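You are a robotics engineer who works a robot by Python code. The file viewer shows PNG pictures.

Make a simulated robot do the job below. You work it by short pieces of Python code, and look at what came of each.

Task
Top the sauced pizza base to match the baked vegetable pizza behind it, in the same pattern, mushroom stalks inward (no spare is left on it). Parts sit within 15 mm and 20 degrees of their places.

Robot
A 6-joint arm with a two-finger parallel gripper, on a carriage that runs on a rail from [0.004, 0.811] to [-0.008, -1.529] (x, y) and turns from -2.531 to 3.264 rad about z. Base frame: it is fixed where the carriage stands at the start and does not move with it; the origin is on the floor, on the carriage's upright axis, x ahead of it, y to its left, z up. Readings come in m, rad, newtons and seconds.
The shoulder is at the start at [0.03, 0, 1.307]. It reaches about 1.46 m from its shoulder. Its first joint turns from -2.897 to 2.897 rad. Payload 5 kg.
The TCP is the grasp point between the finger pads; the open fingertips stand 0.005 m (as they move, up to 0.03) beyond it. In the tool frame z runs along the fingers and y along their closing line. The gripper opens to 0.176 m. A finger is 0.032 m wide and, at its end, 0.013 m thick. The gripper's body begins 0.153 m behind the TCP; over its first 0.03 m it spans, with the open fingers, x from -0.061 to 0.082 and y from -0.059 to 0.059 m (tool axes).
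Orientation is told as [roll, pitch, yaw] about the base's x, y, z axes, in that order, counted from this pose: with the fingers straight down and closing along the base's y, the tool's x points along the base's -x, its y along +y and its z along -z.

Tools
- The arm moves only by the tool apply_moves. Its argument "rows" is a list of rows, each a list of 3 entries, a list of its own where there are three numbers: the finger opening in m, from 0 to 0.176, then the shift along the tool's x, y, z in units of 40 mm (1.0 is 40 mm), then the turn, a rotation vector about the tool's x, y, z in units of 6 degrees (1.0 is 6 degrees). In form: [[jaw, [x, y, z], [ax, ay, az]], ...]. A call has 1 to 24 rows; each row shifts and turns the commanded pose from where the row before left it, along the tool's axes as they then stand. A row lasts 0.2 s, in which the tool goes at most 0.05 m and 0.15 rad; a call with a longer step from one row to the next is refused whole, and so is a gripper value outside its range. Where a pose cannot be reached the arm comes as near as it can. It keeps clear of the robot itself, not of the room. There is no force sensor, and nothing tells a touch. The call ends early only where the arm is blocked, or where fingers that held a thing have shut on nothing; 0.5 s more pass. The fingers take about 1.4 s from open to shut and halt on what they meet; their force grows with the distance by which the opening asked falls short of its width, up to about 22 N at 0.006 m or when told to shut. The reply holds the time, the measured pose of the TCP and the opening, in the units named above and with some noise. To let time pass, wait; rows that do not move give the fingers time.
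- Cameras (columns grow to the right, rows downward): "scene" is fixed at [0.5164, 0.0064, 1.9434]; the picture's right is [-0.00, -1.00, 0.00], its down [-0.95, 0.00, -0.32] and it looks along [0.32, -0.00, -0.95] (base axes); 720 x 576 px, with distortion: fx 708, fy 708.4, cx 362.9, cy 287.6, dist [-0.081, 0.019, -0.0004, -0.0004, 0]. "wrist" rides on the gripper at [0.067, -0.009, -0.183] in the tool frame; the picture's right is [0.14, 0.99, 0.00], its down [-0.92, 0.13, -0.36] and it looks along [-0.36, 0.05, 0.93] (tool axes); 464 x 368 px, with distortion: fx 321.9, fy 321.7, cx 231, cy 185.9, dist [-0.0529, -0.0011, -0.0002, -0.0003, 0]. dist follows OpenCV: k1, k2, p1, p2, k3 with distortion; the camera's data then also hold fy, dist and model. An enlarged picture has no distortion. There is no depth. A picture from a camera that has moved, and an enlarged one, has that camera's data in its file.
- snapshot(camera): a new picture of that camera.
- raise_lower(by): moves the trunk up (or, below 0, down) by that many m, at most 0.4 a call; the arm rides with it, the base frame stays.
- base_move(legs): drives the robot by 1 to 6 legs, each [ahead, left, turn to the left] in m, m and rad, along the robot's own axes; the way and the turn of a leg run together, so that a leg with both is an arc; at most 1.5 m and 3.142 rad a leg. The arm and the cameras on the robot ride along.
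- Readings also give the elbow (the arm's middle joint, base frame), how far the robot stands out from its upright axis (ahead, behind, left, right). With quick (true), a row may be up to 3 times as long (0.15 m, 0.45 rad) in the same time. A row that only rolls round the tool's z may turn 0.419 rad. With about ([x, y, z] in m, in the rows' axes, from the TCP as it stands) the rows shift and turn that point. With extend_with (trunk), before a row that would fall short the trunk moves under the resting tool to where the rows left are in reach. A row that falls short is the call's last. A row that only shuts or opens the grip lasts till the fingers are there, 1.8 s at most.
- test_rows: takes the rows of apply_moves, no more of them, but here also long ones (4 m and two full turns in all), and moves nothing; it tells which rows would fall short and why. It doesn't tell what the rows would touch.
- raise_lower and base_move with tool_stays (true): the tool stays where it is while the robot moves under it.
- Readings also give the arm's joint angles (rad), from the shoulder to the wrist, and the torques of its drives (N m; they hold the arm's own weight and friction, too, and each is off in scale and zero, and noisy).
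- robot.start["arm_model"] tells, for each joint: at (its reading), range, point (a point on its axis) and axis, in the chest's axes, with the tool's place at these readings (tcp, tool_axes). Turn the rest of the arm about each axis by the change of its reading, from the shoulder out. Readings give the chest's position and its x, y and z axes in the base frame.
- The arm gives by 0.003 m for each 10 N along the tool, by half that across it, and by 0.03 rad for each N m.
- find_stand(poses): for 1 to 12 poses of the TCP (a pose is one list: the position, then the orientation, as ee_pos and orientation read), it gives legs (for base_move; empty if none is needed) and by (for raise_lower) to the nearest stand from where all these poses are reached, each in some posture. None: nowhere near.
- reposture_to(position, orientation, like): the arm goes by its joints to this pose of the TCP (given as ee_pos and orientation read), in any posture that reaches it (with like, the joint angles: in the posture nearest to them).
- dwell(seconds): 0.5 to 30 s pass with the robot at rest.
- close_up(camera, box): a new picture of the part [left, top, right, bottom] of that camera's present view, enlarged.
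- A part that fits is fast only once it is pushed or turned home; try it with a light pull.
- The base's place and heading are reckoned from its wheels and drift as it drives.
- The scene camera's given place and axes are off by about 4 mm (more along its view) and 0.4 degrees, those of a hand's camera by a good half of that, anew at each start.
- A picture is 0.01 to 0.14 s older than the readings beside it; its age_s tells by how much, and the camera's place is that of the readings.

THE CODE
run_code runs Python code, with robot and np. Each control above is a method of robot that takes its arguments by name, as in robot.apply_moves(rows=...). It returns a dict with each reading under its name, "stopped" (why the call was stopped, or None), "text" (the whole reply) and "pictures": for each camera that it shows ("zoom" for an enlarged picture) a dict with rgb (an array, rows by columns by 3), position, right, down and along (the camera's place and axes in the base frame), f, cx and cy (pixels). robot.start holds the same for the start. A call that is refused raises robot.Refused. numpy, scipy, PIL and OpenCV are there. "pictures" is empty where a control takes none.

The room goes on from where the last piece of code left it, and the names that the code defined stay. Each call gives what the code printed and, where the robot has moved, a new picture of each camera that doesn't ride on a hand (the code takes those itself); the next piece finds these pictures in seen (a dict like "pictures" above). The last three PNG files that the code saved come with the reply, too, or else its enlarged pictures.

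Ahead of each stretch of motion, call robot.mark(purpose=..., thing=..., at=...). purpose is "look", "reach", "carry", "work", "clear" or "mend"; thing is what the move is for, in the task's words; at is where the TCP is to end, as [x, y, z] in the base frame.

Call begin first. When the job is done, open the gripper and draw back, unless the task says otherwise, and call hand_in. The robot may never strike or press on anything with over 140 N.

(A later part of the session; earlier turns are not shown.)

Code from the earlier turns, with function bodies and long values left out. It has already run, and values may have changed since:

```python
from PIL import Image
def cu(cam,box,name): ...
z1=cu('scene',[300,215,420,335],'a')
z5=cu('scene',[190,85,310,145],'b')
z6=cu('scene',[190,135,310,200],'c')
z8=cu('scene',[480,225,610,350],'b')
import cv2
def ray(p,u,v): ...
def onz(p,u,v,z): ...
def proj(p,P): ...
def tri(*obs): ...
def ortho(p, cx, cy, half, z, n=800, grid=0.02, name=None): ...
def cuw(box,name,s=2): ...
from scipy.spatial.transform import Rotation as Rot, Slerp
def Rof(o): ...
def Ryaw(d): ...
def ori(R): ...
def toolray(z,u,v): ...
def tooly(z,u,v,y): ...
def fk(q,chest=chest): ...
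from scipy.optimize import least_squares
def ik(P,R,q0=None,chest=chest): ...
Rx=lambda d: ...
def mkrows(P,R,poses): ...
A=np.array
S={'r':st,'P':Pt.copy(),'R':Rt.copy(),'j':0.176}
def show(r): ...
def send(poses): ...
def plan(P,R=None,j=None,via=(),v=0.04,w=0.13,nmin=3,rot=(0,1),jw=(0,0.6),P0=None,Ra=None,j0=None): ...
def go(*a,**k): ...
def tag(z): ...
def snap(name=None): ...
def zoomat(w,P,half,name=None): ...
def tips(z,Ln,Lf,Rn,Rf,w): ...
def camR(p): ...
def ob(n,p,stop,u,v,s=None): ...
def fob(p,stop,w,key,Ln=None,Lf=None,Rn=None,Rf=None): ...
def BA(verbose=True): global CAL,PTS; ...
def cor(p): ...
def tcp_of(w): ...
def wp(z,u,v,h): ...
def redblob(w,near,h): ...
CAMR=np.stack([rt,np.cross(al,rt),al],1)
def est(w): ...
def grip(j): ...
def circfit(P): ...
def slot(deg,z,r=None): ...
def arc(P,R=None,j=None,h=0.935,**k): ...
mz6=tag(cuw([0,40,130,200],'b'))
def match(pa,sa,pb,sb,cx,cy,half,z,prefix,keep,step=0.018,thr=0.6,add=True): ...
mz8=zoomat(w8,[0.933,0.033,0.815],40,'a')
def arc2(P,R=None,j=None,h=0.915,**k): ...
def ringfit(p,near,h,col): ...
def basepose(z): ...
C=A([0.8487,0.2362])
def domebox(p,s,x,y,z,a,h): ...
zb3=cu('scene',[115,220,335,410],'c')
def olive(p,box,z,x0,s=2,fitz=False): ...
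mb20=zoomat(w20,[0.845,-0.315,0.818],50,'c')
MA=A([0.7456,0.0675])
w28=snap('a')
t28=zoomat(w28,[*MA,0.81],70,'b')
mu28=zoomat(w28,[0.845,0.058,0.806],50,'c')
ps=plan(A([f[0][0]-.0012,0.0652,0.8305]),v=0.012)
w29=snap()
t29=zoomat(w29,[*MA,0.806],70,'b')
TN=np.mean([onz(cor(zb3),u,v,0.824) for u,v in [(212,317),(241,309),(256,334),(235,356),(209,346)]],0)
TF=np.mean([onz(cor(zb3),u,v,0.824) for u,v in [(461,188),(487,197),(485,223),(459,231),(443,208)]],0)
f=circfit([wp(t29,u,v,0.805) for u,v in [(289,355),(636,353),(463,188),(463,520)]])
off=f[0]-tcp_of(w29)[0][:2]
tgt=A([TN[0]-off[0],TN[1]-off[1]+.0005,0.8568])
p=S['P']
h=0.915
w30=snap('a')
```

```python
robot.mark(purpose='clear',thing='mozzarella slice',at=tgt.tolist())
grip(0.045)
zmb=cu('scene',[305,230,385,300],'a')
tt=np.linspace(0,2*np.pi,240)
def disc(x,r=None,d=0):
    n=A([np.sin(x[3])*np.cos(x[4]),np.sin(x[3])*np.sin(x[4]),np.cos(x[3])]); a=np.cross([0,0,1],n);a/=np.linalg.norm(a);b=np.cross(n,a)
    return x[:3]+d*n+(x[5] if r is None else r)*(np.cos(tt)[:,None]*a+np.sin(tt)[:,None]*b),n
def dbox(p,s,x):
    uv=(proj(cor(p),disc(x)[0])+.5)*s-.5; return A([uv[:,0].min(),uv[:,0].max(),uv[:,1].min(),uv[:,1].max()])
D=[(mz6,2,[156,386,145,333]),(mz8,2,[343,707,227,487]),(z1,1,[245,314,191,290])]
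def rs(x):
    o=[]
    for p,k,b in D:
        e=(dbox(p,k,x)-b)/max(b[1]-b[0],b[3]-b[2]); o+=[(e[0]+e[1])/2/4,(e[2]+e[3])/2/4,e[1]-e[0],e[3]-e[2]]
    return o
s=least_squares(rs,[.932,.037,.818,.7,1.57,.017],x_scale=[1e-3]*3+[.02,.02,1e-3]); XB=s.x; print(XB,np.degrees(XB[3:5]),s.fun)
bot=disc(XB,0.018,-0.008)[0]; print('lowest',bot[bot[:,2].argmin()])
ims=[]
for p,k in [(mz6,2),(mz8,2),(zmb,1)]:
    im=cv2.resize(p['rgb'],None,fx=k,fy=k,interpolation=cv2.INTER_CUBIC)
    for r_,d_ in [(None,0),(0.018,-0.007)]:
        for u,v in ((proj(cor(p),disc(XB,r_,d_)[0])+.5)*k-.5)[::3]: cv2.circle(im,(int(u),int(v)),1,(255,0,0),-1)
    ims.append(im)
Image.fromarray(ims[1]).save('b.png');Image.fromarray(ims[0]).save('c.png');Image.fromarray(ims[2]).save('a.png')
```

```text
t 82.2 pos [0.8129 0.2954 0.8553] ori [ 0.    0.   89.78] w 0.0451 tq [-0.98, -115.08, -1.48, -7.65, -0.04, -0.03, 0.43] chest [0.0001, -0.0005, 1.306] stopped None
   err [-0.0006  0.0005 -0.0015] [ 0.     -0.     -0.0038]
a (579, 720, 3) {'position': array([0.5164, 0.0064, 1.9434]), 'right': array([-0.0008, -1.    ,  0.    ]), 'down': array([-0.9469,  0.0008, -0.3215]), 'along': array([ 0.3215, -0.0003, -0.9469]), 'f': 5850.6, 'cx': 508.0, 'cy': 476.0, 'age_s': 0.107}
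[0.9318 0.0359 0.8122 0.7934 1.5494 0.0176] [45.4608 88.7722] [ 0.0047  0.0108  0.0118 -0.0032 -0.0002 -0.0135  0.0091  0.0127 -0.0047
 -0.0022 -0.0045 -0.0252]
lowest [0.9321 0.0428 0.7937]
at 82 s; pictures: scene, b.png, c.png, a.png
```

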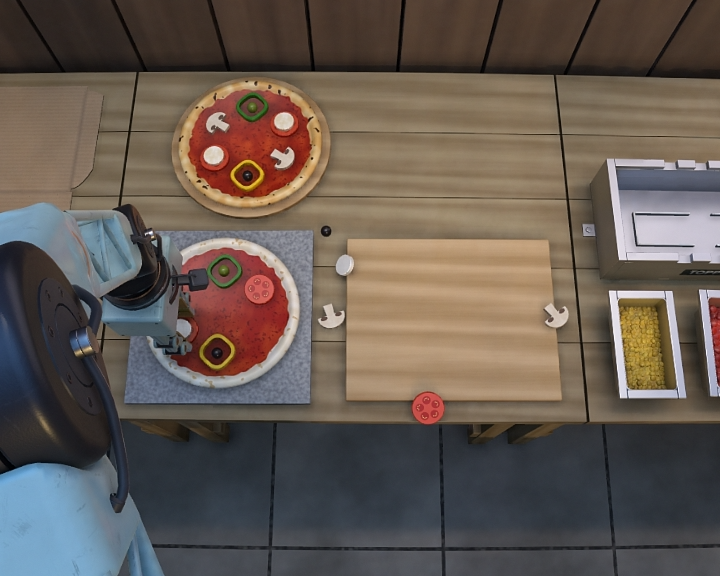

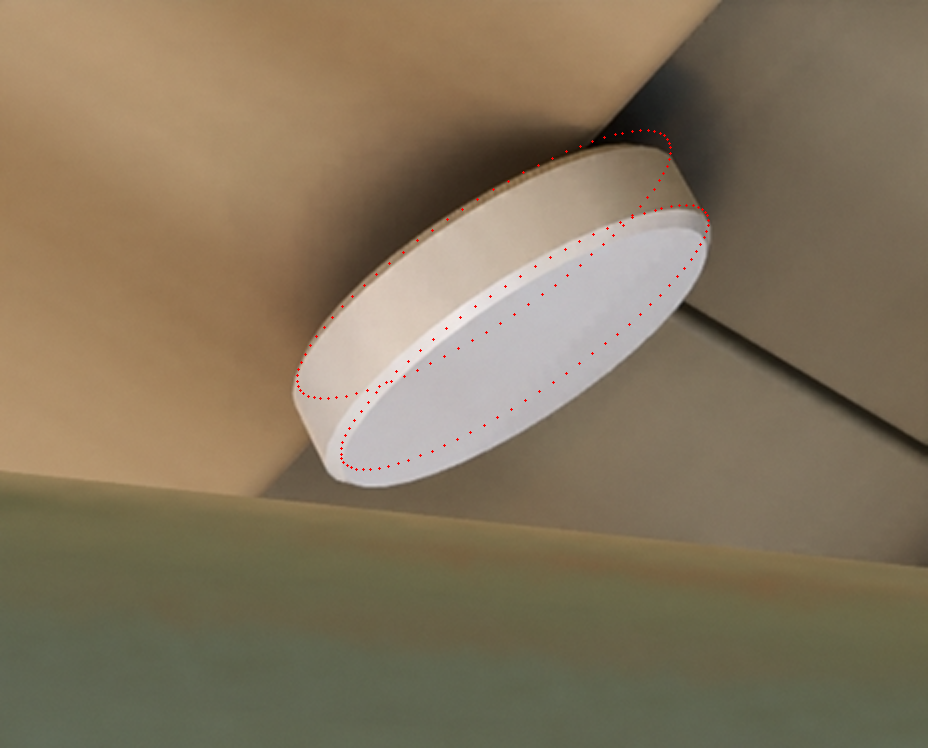

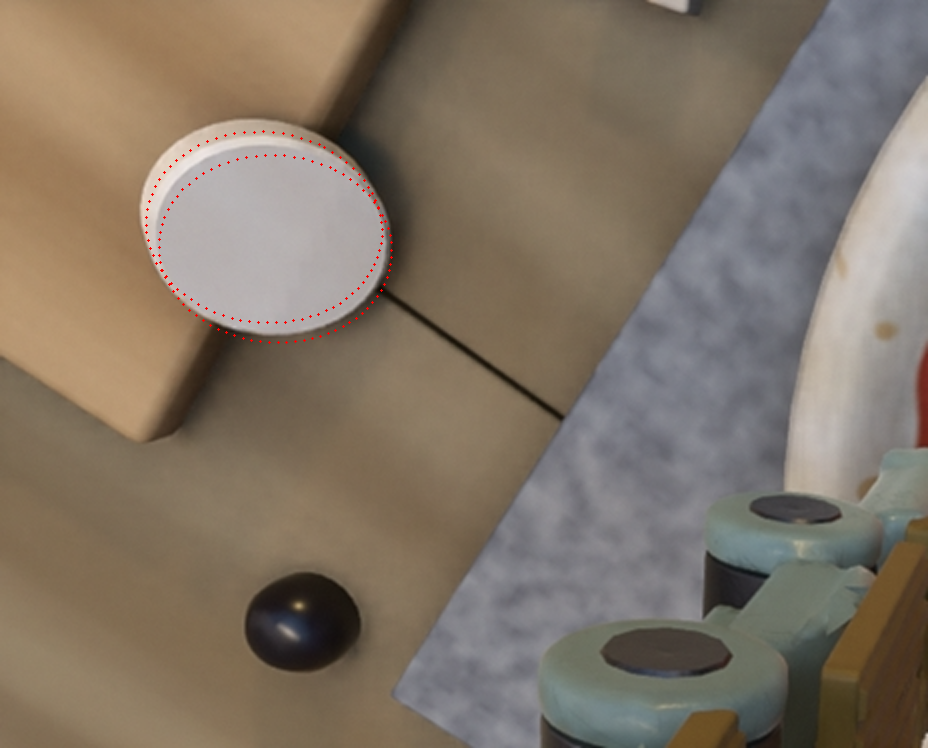

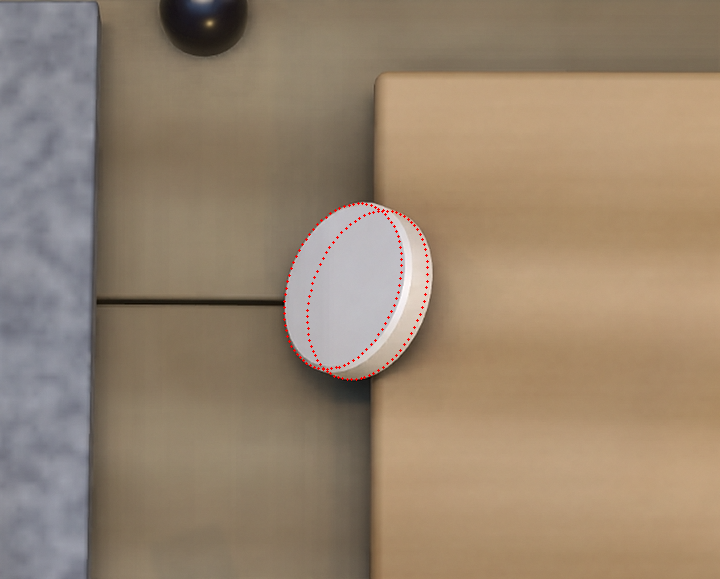

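```python
s=least_squares(lambda y:rs(np.r_[y[:2],0.816,y[2:]]),[.932,.037,.7,1.57,.017],x_scale=[1e-3]*2+[.02,.02,1e-3]); print(s.x,np.degrees(s.x[2:4]),onz(cor(zmb),344,286,0.816))
MB=A([0.9305,0.0358,0.816]); TILT=44
RB=Rx(-TILT)@Ryaw(90); nB=-RB[:,2]; print(nB)
gp=MB+nB*0.0245; hv=gp+nB*0.028
p=S['P']
ps=plan(hv,RB,0.052,via=[[p[0],p[1],0.93],[p[0],p[1],0.93],hv+nB*0.09],rot=(0.15,0.92),jw=(0.2,0.5),w=0.10)
print(len(ps),robot.test_rows(rows=mkrows(S['P'],S['R'],ps))['text'])
robot.mark(purpose='reach',thing='second mozzarella slice',at=gp.tolist())
send(ps)
w31=snap('a'); t31=zoomat(w31,MB+nB*.005,70,'b'); est(w31)
zb4=cu('scene',[290,215,400,305],'c')
```

```text
[0.93   0.036  0.7891 1.5518 0.0173] [45.2096 88.9136] [0.9305 0.0355 0.816 ]
[-0.      0.6947  0.7193]
12 every row is in reach
t 84.9 pos [0.931  0.0726 0.8545] ori [ 0.   43.66 89.67] w 0.0521 tq [-1.48, -126.49, -0.85, -8.65, -1.36, 1.87, 0.28] chest [-0.0002, -0.0006, 1.306] stopped None
   err [0.0005 0.0003 0.0007] [ 0.0059 -0.     -0.0058]
cam-S [ 0.0003 -0.0012 -0.0009] ee-S [0.0005 0.0003 0.0007] fk-S [ 0.0006  0.0002 -0.0005] 
  ori cam [-0.11 43.61 89.56] ee [ 0.   43.66 89.67] fk [-0.   43.58 89.7 ]
c (579, 720, 3) {'position': array([0.5164, 0.0064, 1.9434]), 'right': array([-0.0008, -1.    ,  0.    ]), 'down': array([-0.9469,  0.0008, -0.3215]), 'along': array([ 0.3215, -0.0003, -0.9469]), 'f': 4545.6, 'cx': 475.0, 'cy': 466.6, 'age_s': 0.115}
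at 85 s; pictures: scene, a.png, b.png, c.png
```

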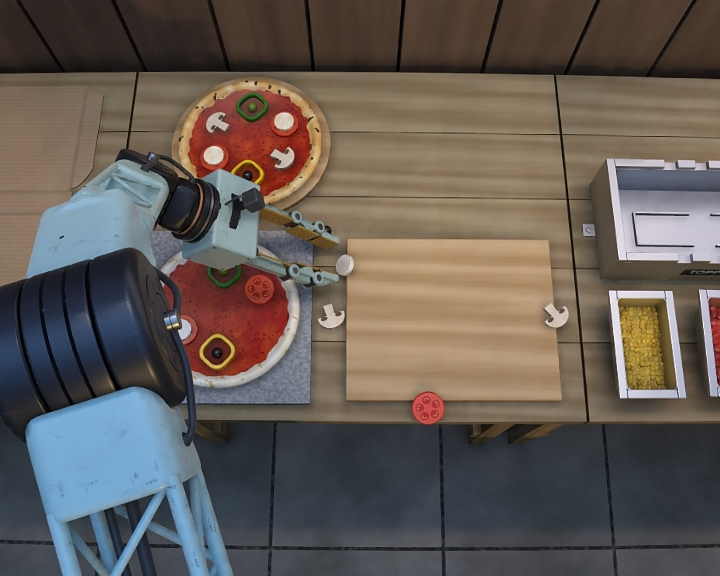

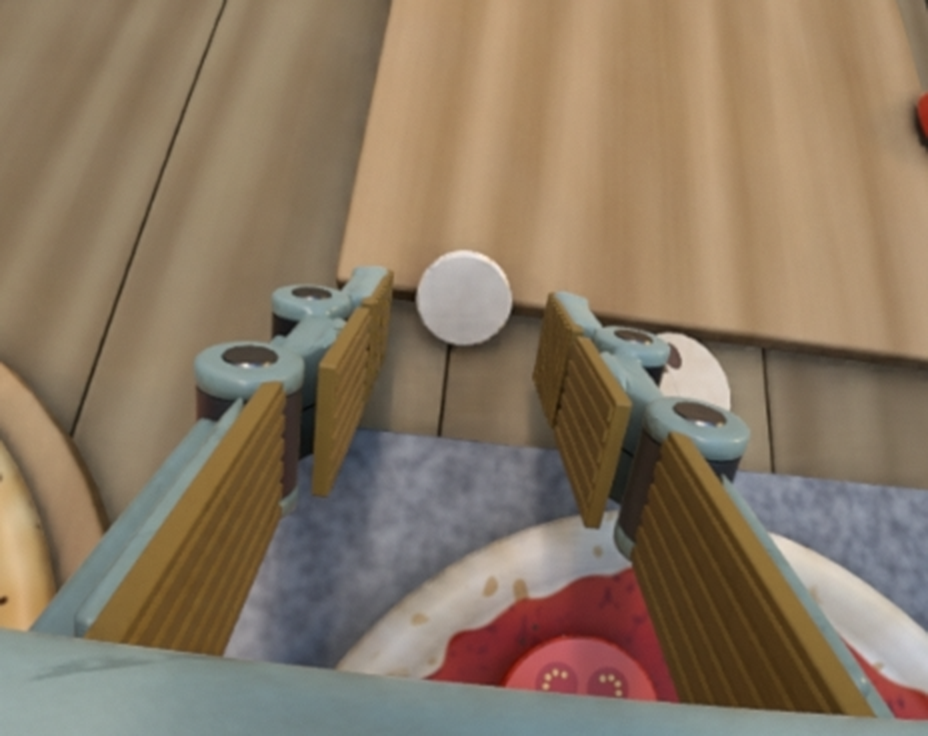

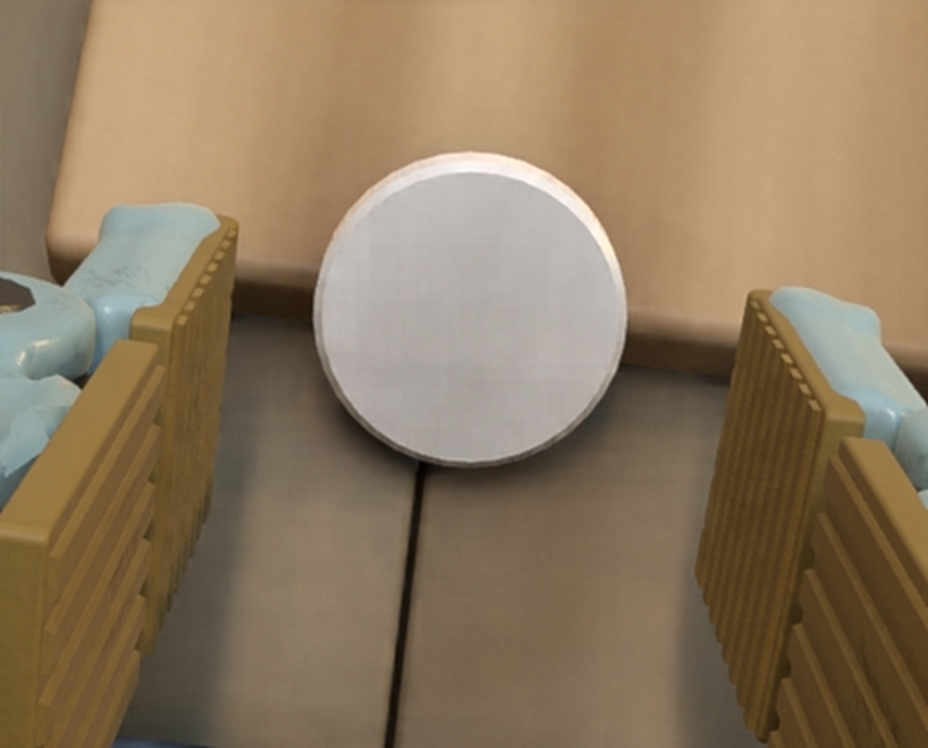

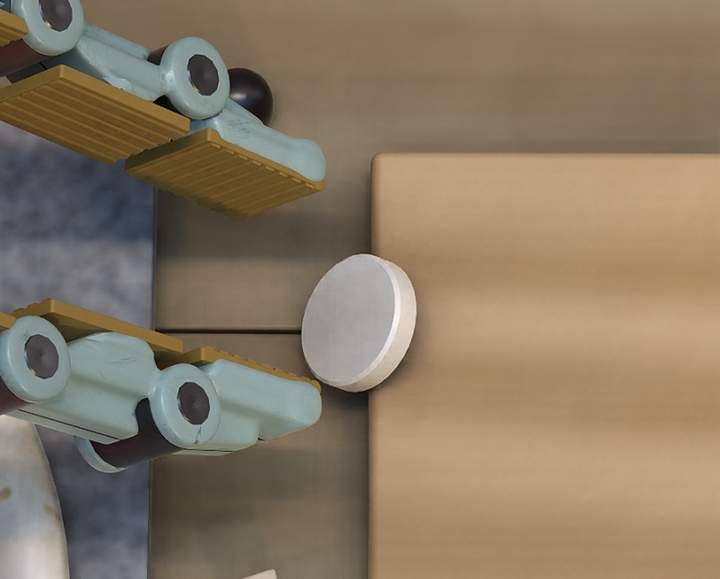

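```python
def intool(z,pts,depth):
    P,_=tcp_of(z); R=camR(z)@CAMR.T; out=[]
    for u,v in pts:
        o,d=ray(cor(z),u/2-.25,v/2-.25); o=R.T@(o-P); d=R.T@d; out.append(o+d*(depth-o[2])/d[2])
    return A(out)
for dep in (0.050,0.052,0.054): print(dep,circfit(intool(t31,[(314,315),(628,315),(470,163),(470,468)],dep)))
print('A',circfit(intool(t28,[(307,332),(623,328),(465,178),(465,481)],0.0495)))
Pc=tri((cor(t31),470/2,317/2),(cor(zmb),344,286)); print(Pc, RB.T@(Pc[0]-tcp_of(w31)[0]))
e=wp(t31,700,333,0.8095); print('board edge',e,RB.T@(e-tcp_of(w31)[0]),wp(t31,700,376,0.798))
```

```text
0.05 (array([ 0.0034, -0.0008]), np.float64(0.01771505288411646), np.float64(3.570265353829903e-06))
0.052 (array([ 0.0029, -0.0007]), np.float64(0.017867398207765197), np.float64(3.6009688032863093e-06))
0.054 (array([ 0.0024, -0.0006]), np.float64(0.018019743531413925), np.float64(3.6316722527411704e-06))
A (array([-0.0042,  0.0011]), np.float64(0.017985059178056685), np.float64(1.295782393110179e-05))
(array([0.9305, 0.0347, 0.819 ]), [0.0013, 0.0013]) [0.0026 0.0003 0.0496]
board edge [0.9037 0.0267 0.8095] [0.0018 0.0272 0.062 ] [0.9014 0.0264 0.798 ]
at 85 s; pictures: none, as the robot has not moved
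```

```python
gp2=S['P']+RB@A([0.002,-0.0004,0.0278])
robot.mark(purpose='reach',thing='second mozzarella slice',at=gp2.tolist())
ps=plan(gp2,v=0.012)
send(ps+[(ps[-1][0],ps[-1][1],0.033)])
w32=snap(); t32=zoomat(w32,MB,70,'b'); est(w32)
zb4=cu('scene',[290,215,400,305],'c')
```

```text
t 87.0 pos [0.9314 0.0504 0.8357] ori [-0.23 43.72 89.61] w 0.0355 tq [-1.41, -126.84, -1.07, -9.27, -1.56, 2.0, 0.34] chest [0.0001, -0.0005, 1.306] stopped None
   err [ 0.0005 -0.0011  0.0005] [ 0.0049 -0.0029 -0.004 ]
cam-S [ 0.0008 -0.0028 -0.0008] ee-S [ 0.0005 -0.0011  0.0005] fk-S [ 0.0004 -0.0012  0.    ] 
  ori cam [-0.29 43.82 89.61] ee [-0.23 43.72 89.61] fk [-0.31 43.78 89.63]
c (579, 720, 3) {'position': array([0.5164, 0.0064, 1.9434]), 'right': array([-0.0008, -1.    ,  0.    ]), 'down': array([-0.9469,  0.0008, -0.3215]), 'along': array([ 0.3215, -0.0003, -0.9469]), 'f': 4545.6, 'cx': 475.0, 'cy': 466.6, 'age_s': 0.121}
at 87 s; pictures: scene, b.png, c.png
```

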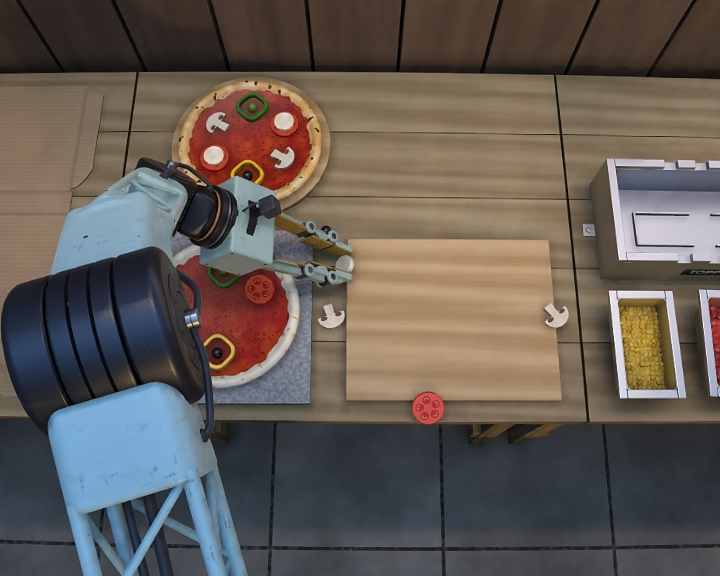

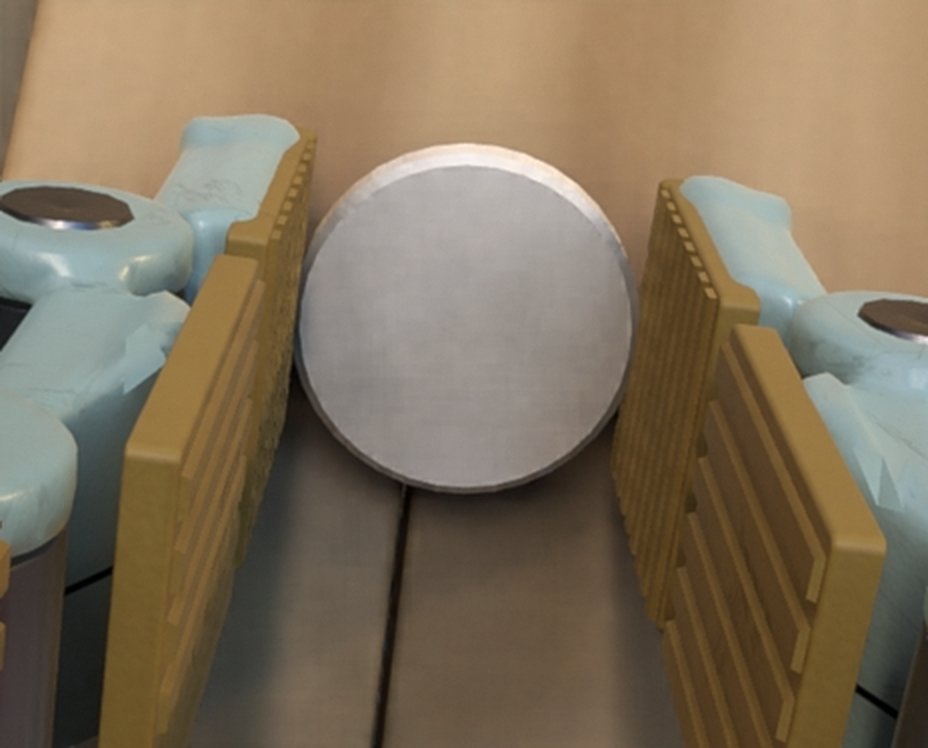

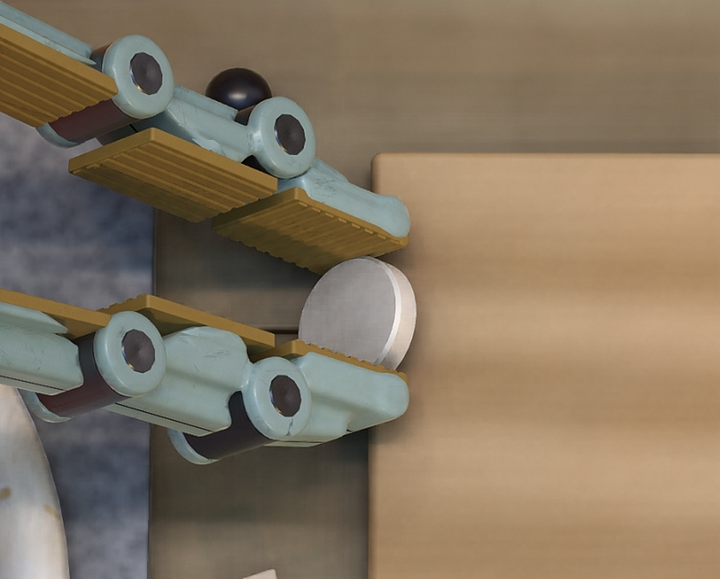

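```python
f=circfit(intool(t32,[(293,325),(639,322),(466,156),(466,494)],0.0252)); print(f)
off=(Ryaw(90)@A([*f[0],0]))[:2]
tgt=A([TF[0]-off[0],TF[1]-off[1]+.001,0.8570])
robot.mark(purpose='carry',thing='second mozzarella slice',at=tgt.tolist())
p=S['P'];h=0.915
ps=plan(tgt,Ryaw(90),via=[p+A([0,0.03,0.07]),[*tgt[:2],h+.01],[*tgt[:2],h]],rot=(0.12,0.85),w=0.10); print(len(ps)); send(ps)
w33=snap('a'); t33=zoomat(w33,S['P']-[0,0,.03],70,'b'); est(w33)
```

```text
(array([-0.0016,  0.    ]), np.float64(0.0179827650670254), np.float64(0.00022285386495959978))
13
t 90.1 pos [0.8841 0.1705 0.856 ] ori [-0.23  0.   89.95] w 0.0355 tq [-1.17, -117.22, -1.42, -7.57, 0.19, -0.08, 0.26] chest [0.0, -0.0005, 1.306] stopped None
   err [ 0.0001 -0.003  -0.001 ] [-0.     -0.004  -0.0008]
cam-S [ 0.0005 -0.0012 -0.0007] ee-S [ 0.0001 -0.003  -0.001 ] fk-S [ 0.001  -0.0014  0.0003] 
  ori cam [-0.17  0.   89.99] ee [-0.23  0.   89.95] fk [-0.27  0.01 90.  ]
at 90 s; pictures: scene, a.png, b.png
```

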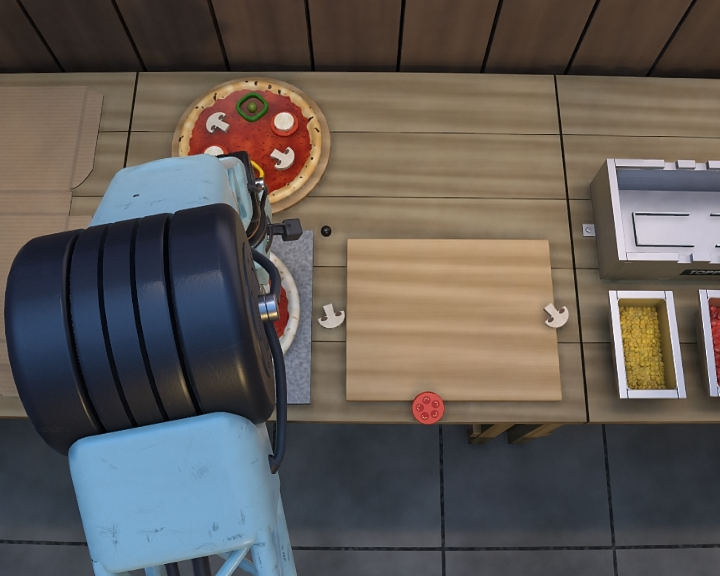

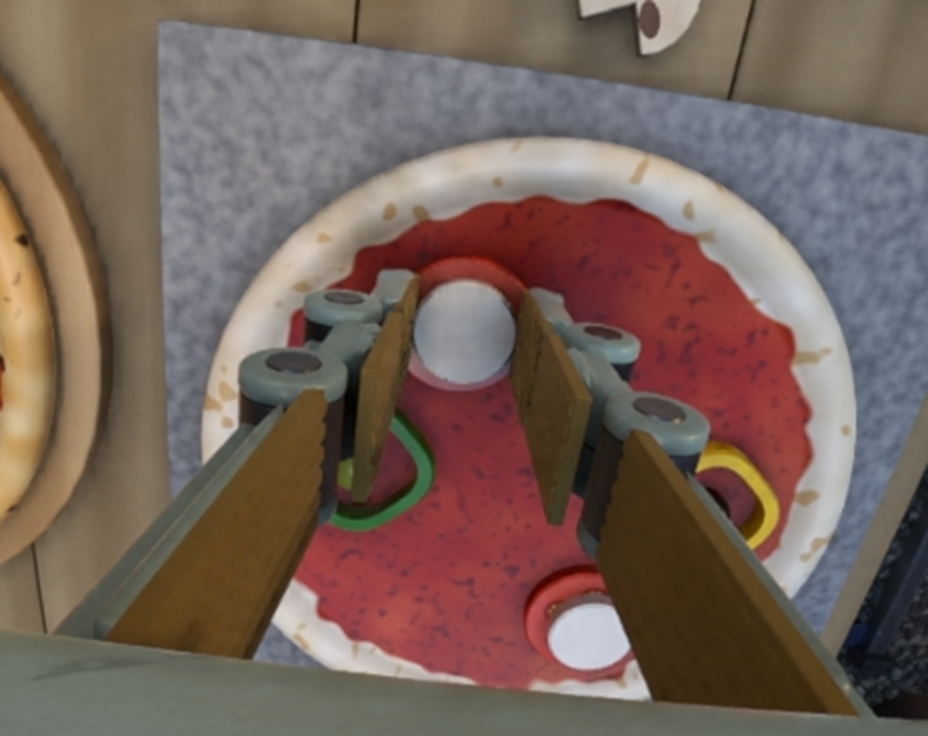

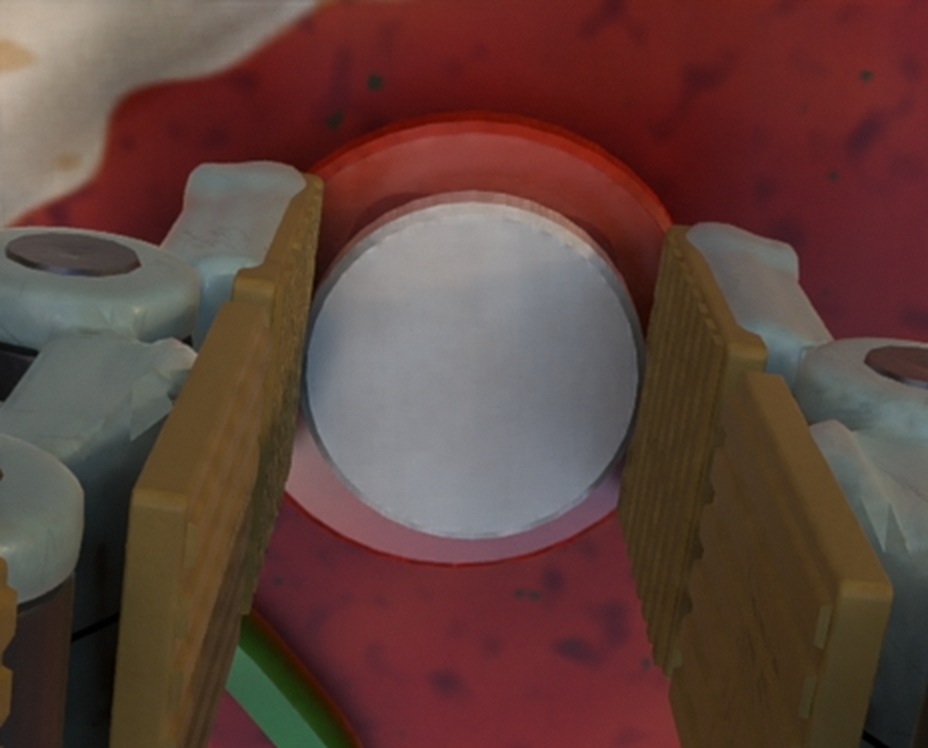

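```python
robot.mark(purpose='clear',thing='second mozzarella slice',at=tgt.tolist())
grip(0.045)
def mush(p,s,z,stalk,cap,rim=()):
    g=lambda a:onz(cor(p),(a[0]+.5)/s-.5,(a[1]+.5)/s-.5,z)[:2]
    st_=A([g(a) for a in stalk]);cp=A([g(a) for a in cap]); d=st_.mean(0)-cp.mean(0); e=cp[1]-cp[0]; n=A([-e[1],e[0]]);n/=np.linalg.norm(n); n*=np.sign(n@d)
    print('stalk end',st_.mean(0),'cap mid',cp.mean(0),'dir',np.degrees(np.arctan2(n[1],n[0])).round(1),np.degrees(np.arctan2(d[1],d[0])).round(1),'cap w',np.linalg.norm(e).round(4),'stalk l',np.linalg.norm(d).round(4),'len',[round(float((st_.mean(0)-g(a))@n),4) for a in rim])
    return cp.mean(0),n,st_.mean(0)
CM=A([1.1667,0.2064])
for a in [mush(z5,1,0.8235,[(238,347),(212,388)],[(217,284),(135,397)]),mush(z6,1,0.8235,[(511,178),(483,217)],[(590,168),(508,285)])]:
    d=a[0]-CM; print('  model cap mid r',np.linalg.norm(d),np.degrees(np.arctan2(d[1],d[0])),'stalk end r',np.linalg.norm(a[2]-CM))
mA=mush(mu28,2,0.806,[(215,252),(286,436)],[(362,17),(554,566)],[(692,165),(725,240),(744,320)])
mush(z1,1,0.806,[(223,427),(181,440)],[(280,461),(156,502)])
mB=mush(mb20,2,0.818,[(260,355),(383,500)],[(297,105),(654,543)],[(635,145),(690,205),(730,275)])
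zmb2=cu('scene',[515,280,595,350],'a')
mush(z8,1,0.818,[(386,361),(353,386)],[(450,375),(357,447)]);
```

```text
t 90.6 pos [0.884  0.1707 0.8559] ori [-0.23  0.   89.95] w 0.0453 tq [-0.37, -119.13, -1.16, -8.95, 0.06, -0.16, 0.32] chest [0.0001, -0.0005, 1.306] stopped None
   err [-0.     -0.0028 -0.0011] [-0.     -0.004  -0.0008]
stalk end [1.1899 0.2481] cap mid [1.1993 0.2636] dir -119.5 -121.2 cap w 0.0452 stalk l 0.018 len []
stalk end [1.141  0.1632] cap mid [1.1314 0.1472] dir 59.8 59.1 cap w 0.0455 stalk l 0.0186 len []
  model cap mid r 0.06578075749579158 60.32092061088489 stalk end r 0.04774912577967603
  model cap mid r 0.06890607223858394 -120.80146093520268 stalk end r 0.0503101431661341
stalk end [0.8637 0.0594] cap mid [0.8468 0.0535] dir 19.0 19.2 cap w 0.045 stalk l 0.0179 len [0.0395, 0.0402, 0.0398]
stalk end [0.8622 0.0614] cap mid [0.8449 0.0555] dir 19.3 18.8 cap w 0.0451 stalk l 0.0183 len []
stalk end [ 0.8589 -0.3065] cap mid [ 0.8448 -0.3173] dir 37.3 37.5 cap w 0.0447 stalk l 0.0178 len [0.0398, 0.0404, 0.0393]
a (579, 720, 3) {'position': array([0.5164, 0.0064, 1.9434]), 'right': array([-0.0008, -1.    ,  0.    ]), 'down': array([-0.9469,  0.0008, -0.3215]), 'along': array([ 0.3215, -0.0003, -0.9469]), 'f': 5802.0, 'cx': -1226.2, 'cy': 62.3, 'age_s': 0.132}
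stalk end [ 0.8584 -0.306 ] cap mid [ 0.8443 -0.3172] dir 37.2 38.6 cap w 0.045 stalk l 0.018 len []
at 91 s; pictures: scene, a.png
```

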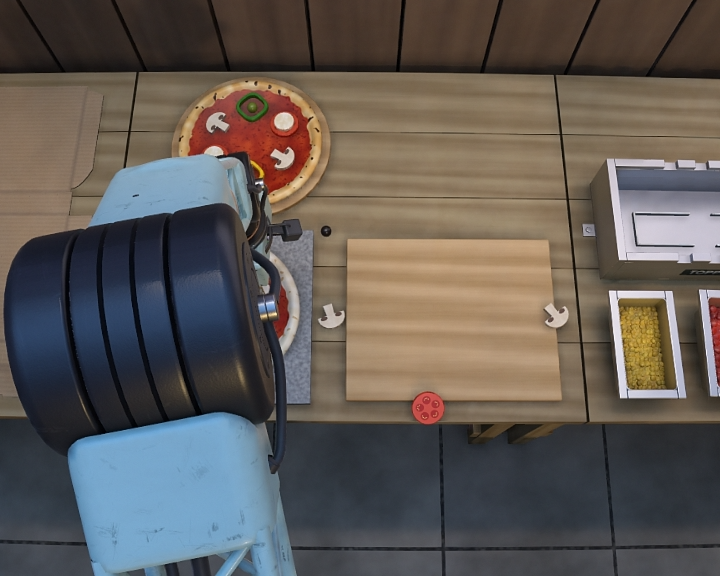

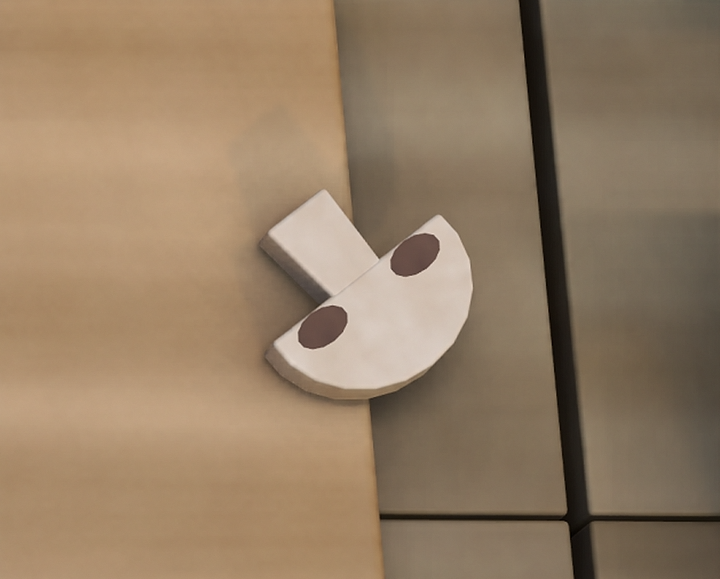

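```python
S['P']=S['P']+A([0.0003,-0.0012,-0.0004])
GA=A([0.8428,0.0572])
robot.mark(purpose='reach',thing='mushroom slice',at=[GA[0],GA[1],0.830])
send(arc([GA[0],GA[1],0.853],Ryaw(103),j=0.052,h=0.90,jw=(0.25,0.6),v=0.03))
w34=snap('a'); t34=zoomat(w34,[*GA,0.81],80,'b'); est(w34)
```

```text
t 92.7 pos [0.8413 0.0563 0.8524] ori [ -0.17  -0.11 103.13] w 0.0518 tq [-1.79, -113.92, -1.68, -7.7, 0.02, -0.13, 0.3] chest [0.0002, -0.0007, 1.306] stopped None
   err [-0.0015 -0.0009 -0.0006] [ 0.0026 -0.0025  0.0023]
cam-S [-0.0006 -0.001   0.0006] ee-S [-0.0015 -0.0009 -0.0006] fk-S [-0.0018 -0.0008  0.0002] 
  ori cam [ -0.15  -0.16 103.17] ee [ -0.17  -0.11 103.13] fk [ -0.13  -0.18 103.13]
at 93 s; pictures: scene, a.png, b.png
```

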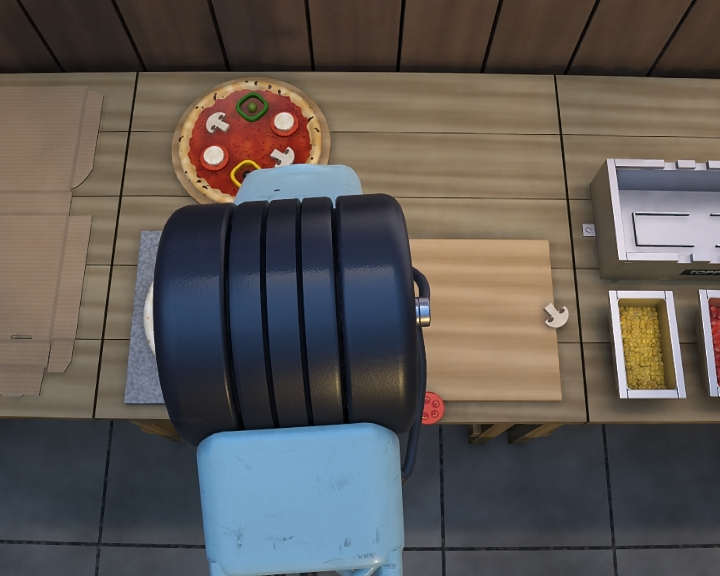

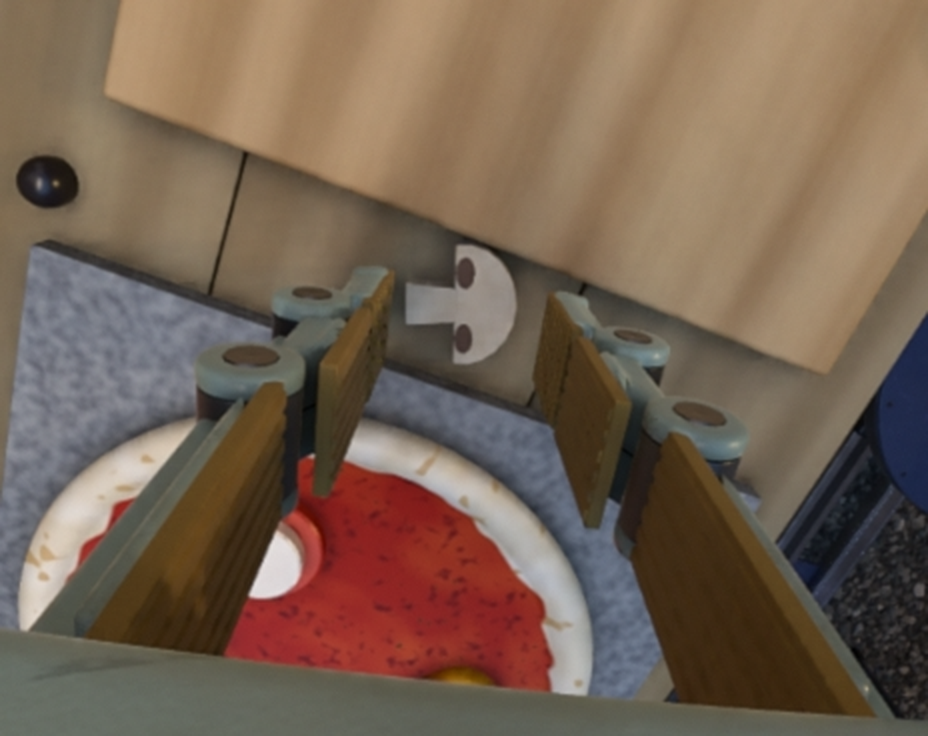

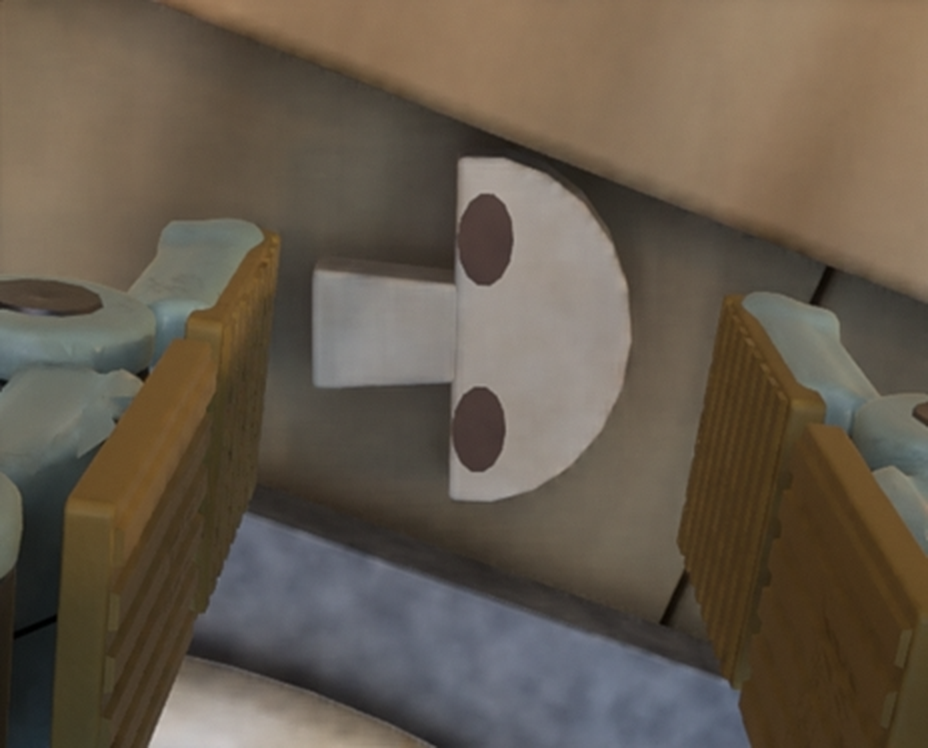

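```python
m=mush(t34,2,0.806,[(313,268),(314,387)],[(458,158),(450,499)],[(632,330)])
cen=m[2]-m[1]*0.02025; yb=wp(t34,760,235,0.8095)[1]; ys=wp(t34,300,533,0.808)[1]; print(cen,yb,ys,tcp_of(w34))
ym=(yb+ys)/2; u=A([np.cos(np.radians(13)),np.sin(np.radians(13))]); gx=cen[0]-(ym-cen[1])*u[1]/u[0]
print(gx,ym,'margin',(ys-yb)/2-(0.039*u[1]+0.016*u[0]))
robot.mark(purpose='reach',thing='mushroom slice',at=[gx,ym,0.830])
go(A([gx+.0005,ym+.0005,0.8302]),v=0.011)
w35=snap(); est(w35)
if S['r']['ee_pos'][2]<0.832: grip(0.0375)
w35=snap(); t35=zoomat(w35,[*GA,0.806],80,'b'); est(w35)
```

```text
stalk end [0.8639 0.0612] cap mid [0.8468 0.0555] dir 19.5 18.5 cap w 0.0451 stalk l 0.018 len [0.0408]
[0.8448 0.0545] 0.029076570294891958 0.08776595330819853 (array([0.8422, 0.0562, 0.8536]), array([ -0.1465,  -0.1553, 103.1679]))
0.8438730565805725 0.05842126180154524 margin 0.004981679350678787
t 93.8 pos [0.8433 0.0601 0.832 ] ori [ -0.17  -0.06 103.13] w 0.0518 tq [-1.06, -115.95, -1.37, -7.19, 0.08, -0.35, 0.33] chest [0.0001, -0.0005, 1.306] stopped None
   err [-0.0011  0.0012  0.0018] [ 0.0017 -0.0027  0.0023]
cam-S [-0.0005 -0.002   0.    ] ee-S [-0.0011  0.0012  0.0018] fk-S [-0.0015  0.0006  0.0011] 
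  ori cam [ -0.14  -0.05 102.98] ee [ -0.17  -0.06 103.13] fk [ -0.12  -0.13 103.06]
cam-S [-0.0005 -0.002   0.    ] ee-S [-0.0011  0.0012  0.0018] fk-S [-0.0015  0.0006  0.0011] 
  ori cam [ -0.14  -0.05 102.98] ee [ -0.17  -0.06 103.13] fk [ -0.12  -0.13 103.06]
at 94 s; pictures: scene, b.png
```

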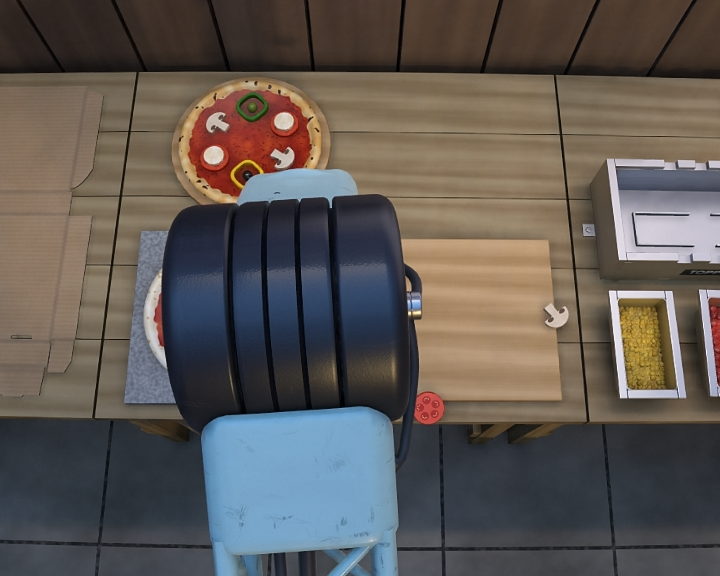

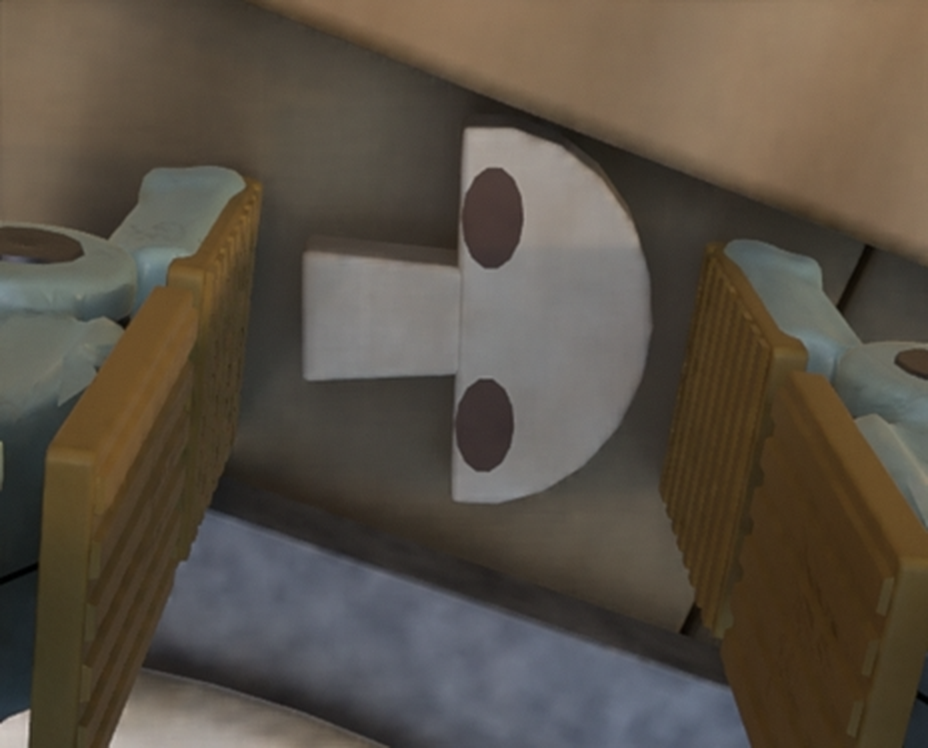

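```python
grip(0.0378)
w35=snap(); t35=zoomat(w35,[*GA,0.806],80,'b'); est(w35)
```

```text
t 94.7 pos [0.8432 0.0602 0.832 ] ori [ -0.17  -0.06 103.13] w 0.0415 tq [-1.01, -114.54, -1.11, -6.79, 0.05, -0.3, 0.41] chest [0.0001, -0.0005, 1.306] stopped None
   err [-0.0012  0.0013  0.0018] [ 0.0017 -0.0027  0.0023]
cam-S [-0.0006 -0.002   0.    ] ee-S [-0.0012  0.0013  0.0018] fk-S [-0.0015  0.0006  0.0011] 
  ori cam [ -0.16  -0.05 102.99] ee [ -0.17  -0.06 103.13] fk [ -0.12  -0.13 103.06]
at 95 s; pictures: scene, b.png
```

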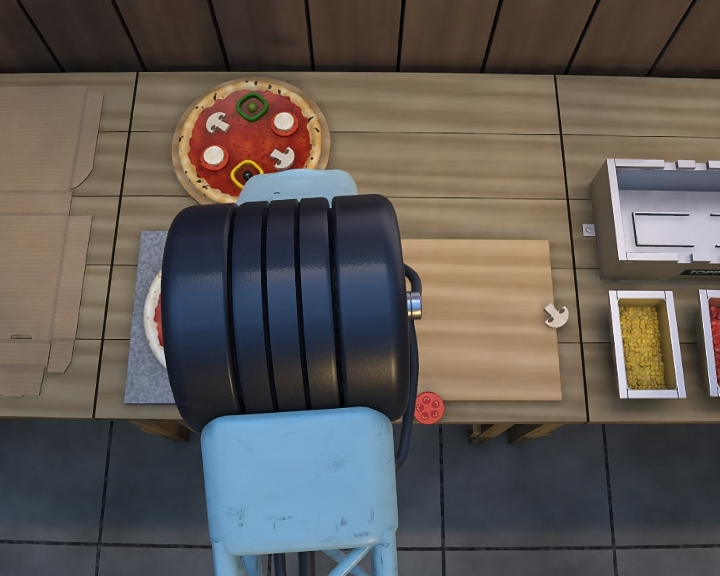

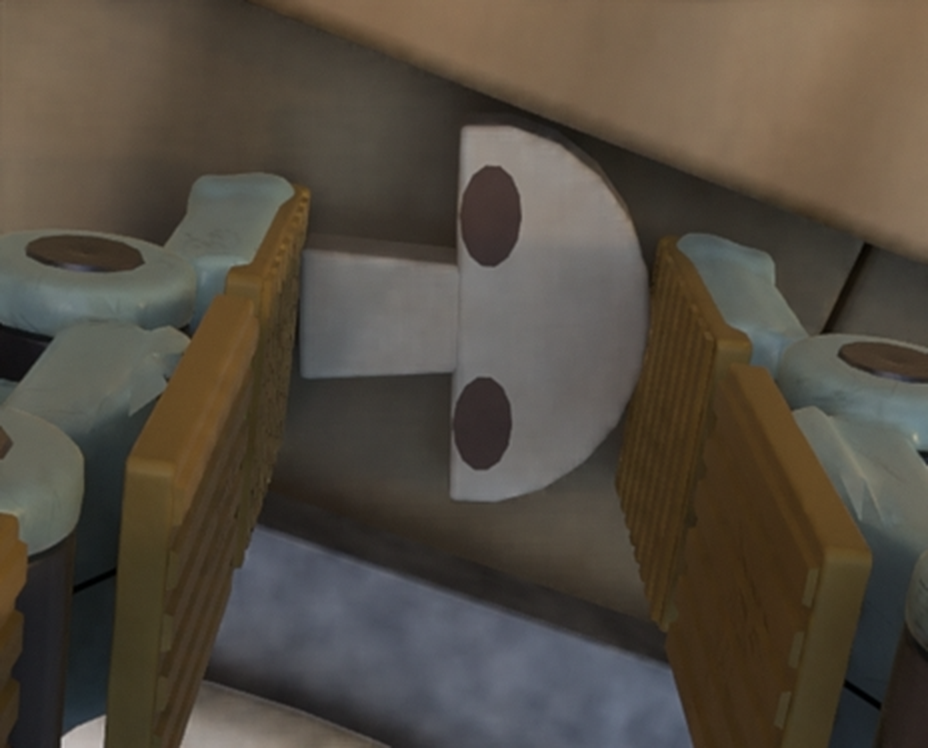

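```python
def mushtarget(m,w,deg):
    P,o=tcp_of(w); cur=np.degrees(np.arctan2(m[1][1],m[1][0])); turn=(deg+180-cur+180)%360-180
    Rz=Rot.from_euler('z',turn,degrees=True).as_matrix()[:2,:2]
    t=slot(deg,0,0.0673)[:2]-Rz@(m[0]-P[:2]); yaw=o[2]+turn
    rr=[np.linalg.norm(t+(Ryaw(yaw)@A([sx*.016,sy*.037,0]))[:2]-C) for sx in(1,-1) for sy in (1,-1)]
    print('turn',turn,'yaw',yaw,t,'finger r',np.round(rr,4)); return t,yaw
m=mush(t35,2,0.8055,[(301,251),(302,379)],[(461,126),(450,498)])
t,yaw=mushtarget(m,w35,59.5)
tgt=A([*t,0.8495])
robot.mark(purpose='carry',thing='mushroom slice',at=tgt.tolist())
ps=arc2(tgt,Ryaw(yaw),h=0.925,w=0.2,rot=(0.18,0.88)); print(len(ps))
try: print(robot.test_rows(rows=mkrows(S['P'],S['R'],ps))['text'])
except robot.Refused as e: print('refused',e)
for q in ps: print(q[0],np.degrees(ori(q[1])[2]).round(1))
```

```text
stalk end [0.8634 0.0595] cap mid [0.8466 0.0535] dir 19.2 19.7 cap w 0.0449 stalk l 0.0179 len []
turn -139.72074531071684 yaw -36.73177408921363 [0.8873 0.2934] finger r [0.1077 0.0373 0.1067 0.0343]
21
every row is in reach
[0.8444 0.0589 0.832 ] 103.0
[0.8444 0.0589 0.8376] 103.0
[0.8444 0.059  0.8468] 103.0
[0.8445 0.0597 0.8596] 102.9
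[0.845  0.0626 0.8759] 99.2
[0.8468 0.0721 0.8935] 90.5
[0.8502 0.0907 0.9063] 79.3
[0.8542 0.1125 0.9133] 68.1
[0.8583 0.135  0.9171] 57.0
[0.8624 0.1577 0.919 ] 45.8
[0.8666 0.1805 0.9197] 34.6
[0.8708 0.2034 0.9192] 23.4
[0.875  0.2261 0.9174] 12.2
[0.8791 0.2486 0.9137] 1.0
[0.883  0.2701 0.9065] -10.1
[0.8858 0.2855 0.894 ] -21.3
[0.887  0.2917 0.8789] -31.2
[0.8872 0.2932 0.8661] -36.1
[0.8873 0.2934 0.8569] -36.7
[0.8873 0.2934 0.8513] -36.7
[0.8873 0.2934 0.8495] -36.7
at 95 s; pictures: scene
```

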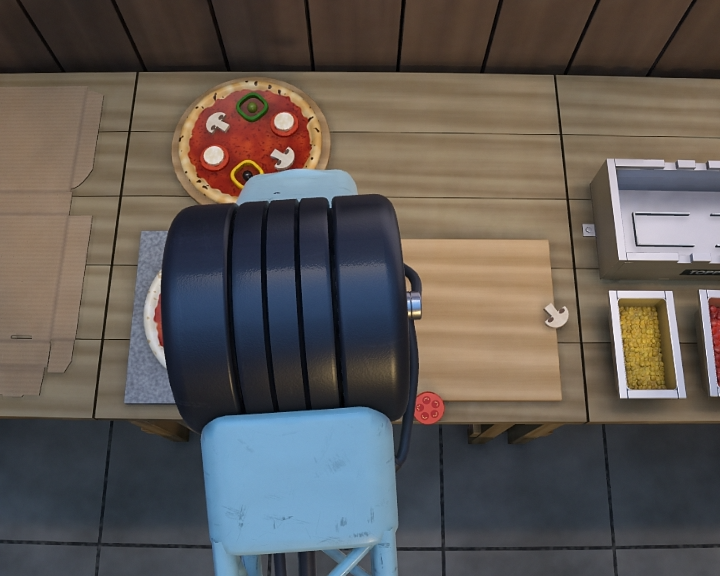

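```python
try: send(ps)
except robot.Refused as e:
    print('refused',e); ps=arc2(tgt,Ryaw(yaw),h=0.925,w=0.149,rot=(0.15,0.96)); print(len(ps)); send(ps)
w36=snap('a'); t36=zoomat(w36,S['P']-[0,0,.03],80,'b'); est(w36)
```

```text
refused row 6 steps farther than a row can; nothing moved
24
t 99.9 pos [0.887  0.2952 0.8501] ori [  0.11  -0.11 -36.78] w 0.0415 tq [-0.48, -123.05, -0.9, -9.62, 0.08, -0.05, 0.38] chest [0.0001, -0.0005, 1.306] stopped None
   err [-0.0003  0.0018  0.0006] [ 0.0004 -0.0028 -0.0009]
cam-S [-0.0006  0.0008 -0.0004] ee-S [-0.0003  0.0018  0.0006] fk-S [-0.001   0.0014 -0.0007] 
  ori cam [  0.04  -0.08 -36.87] ee [  0.11  -0.11 -36.78] fk [  0.04  -0.11 -36.8 ]
at 100 s; pictures: scene, a.png, b.png
```

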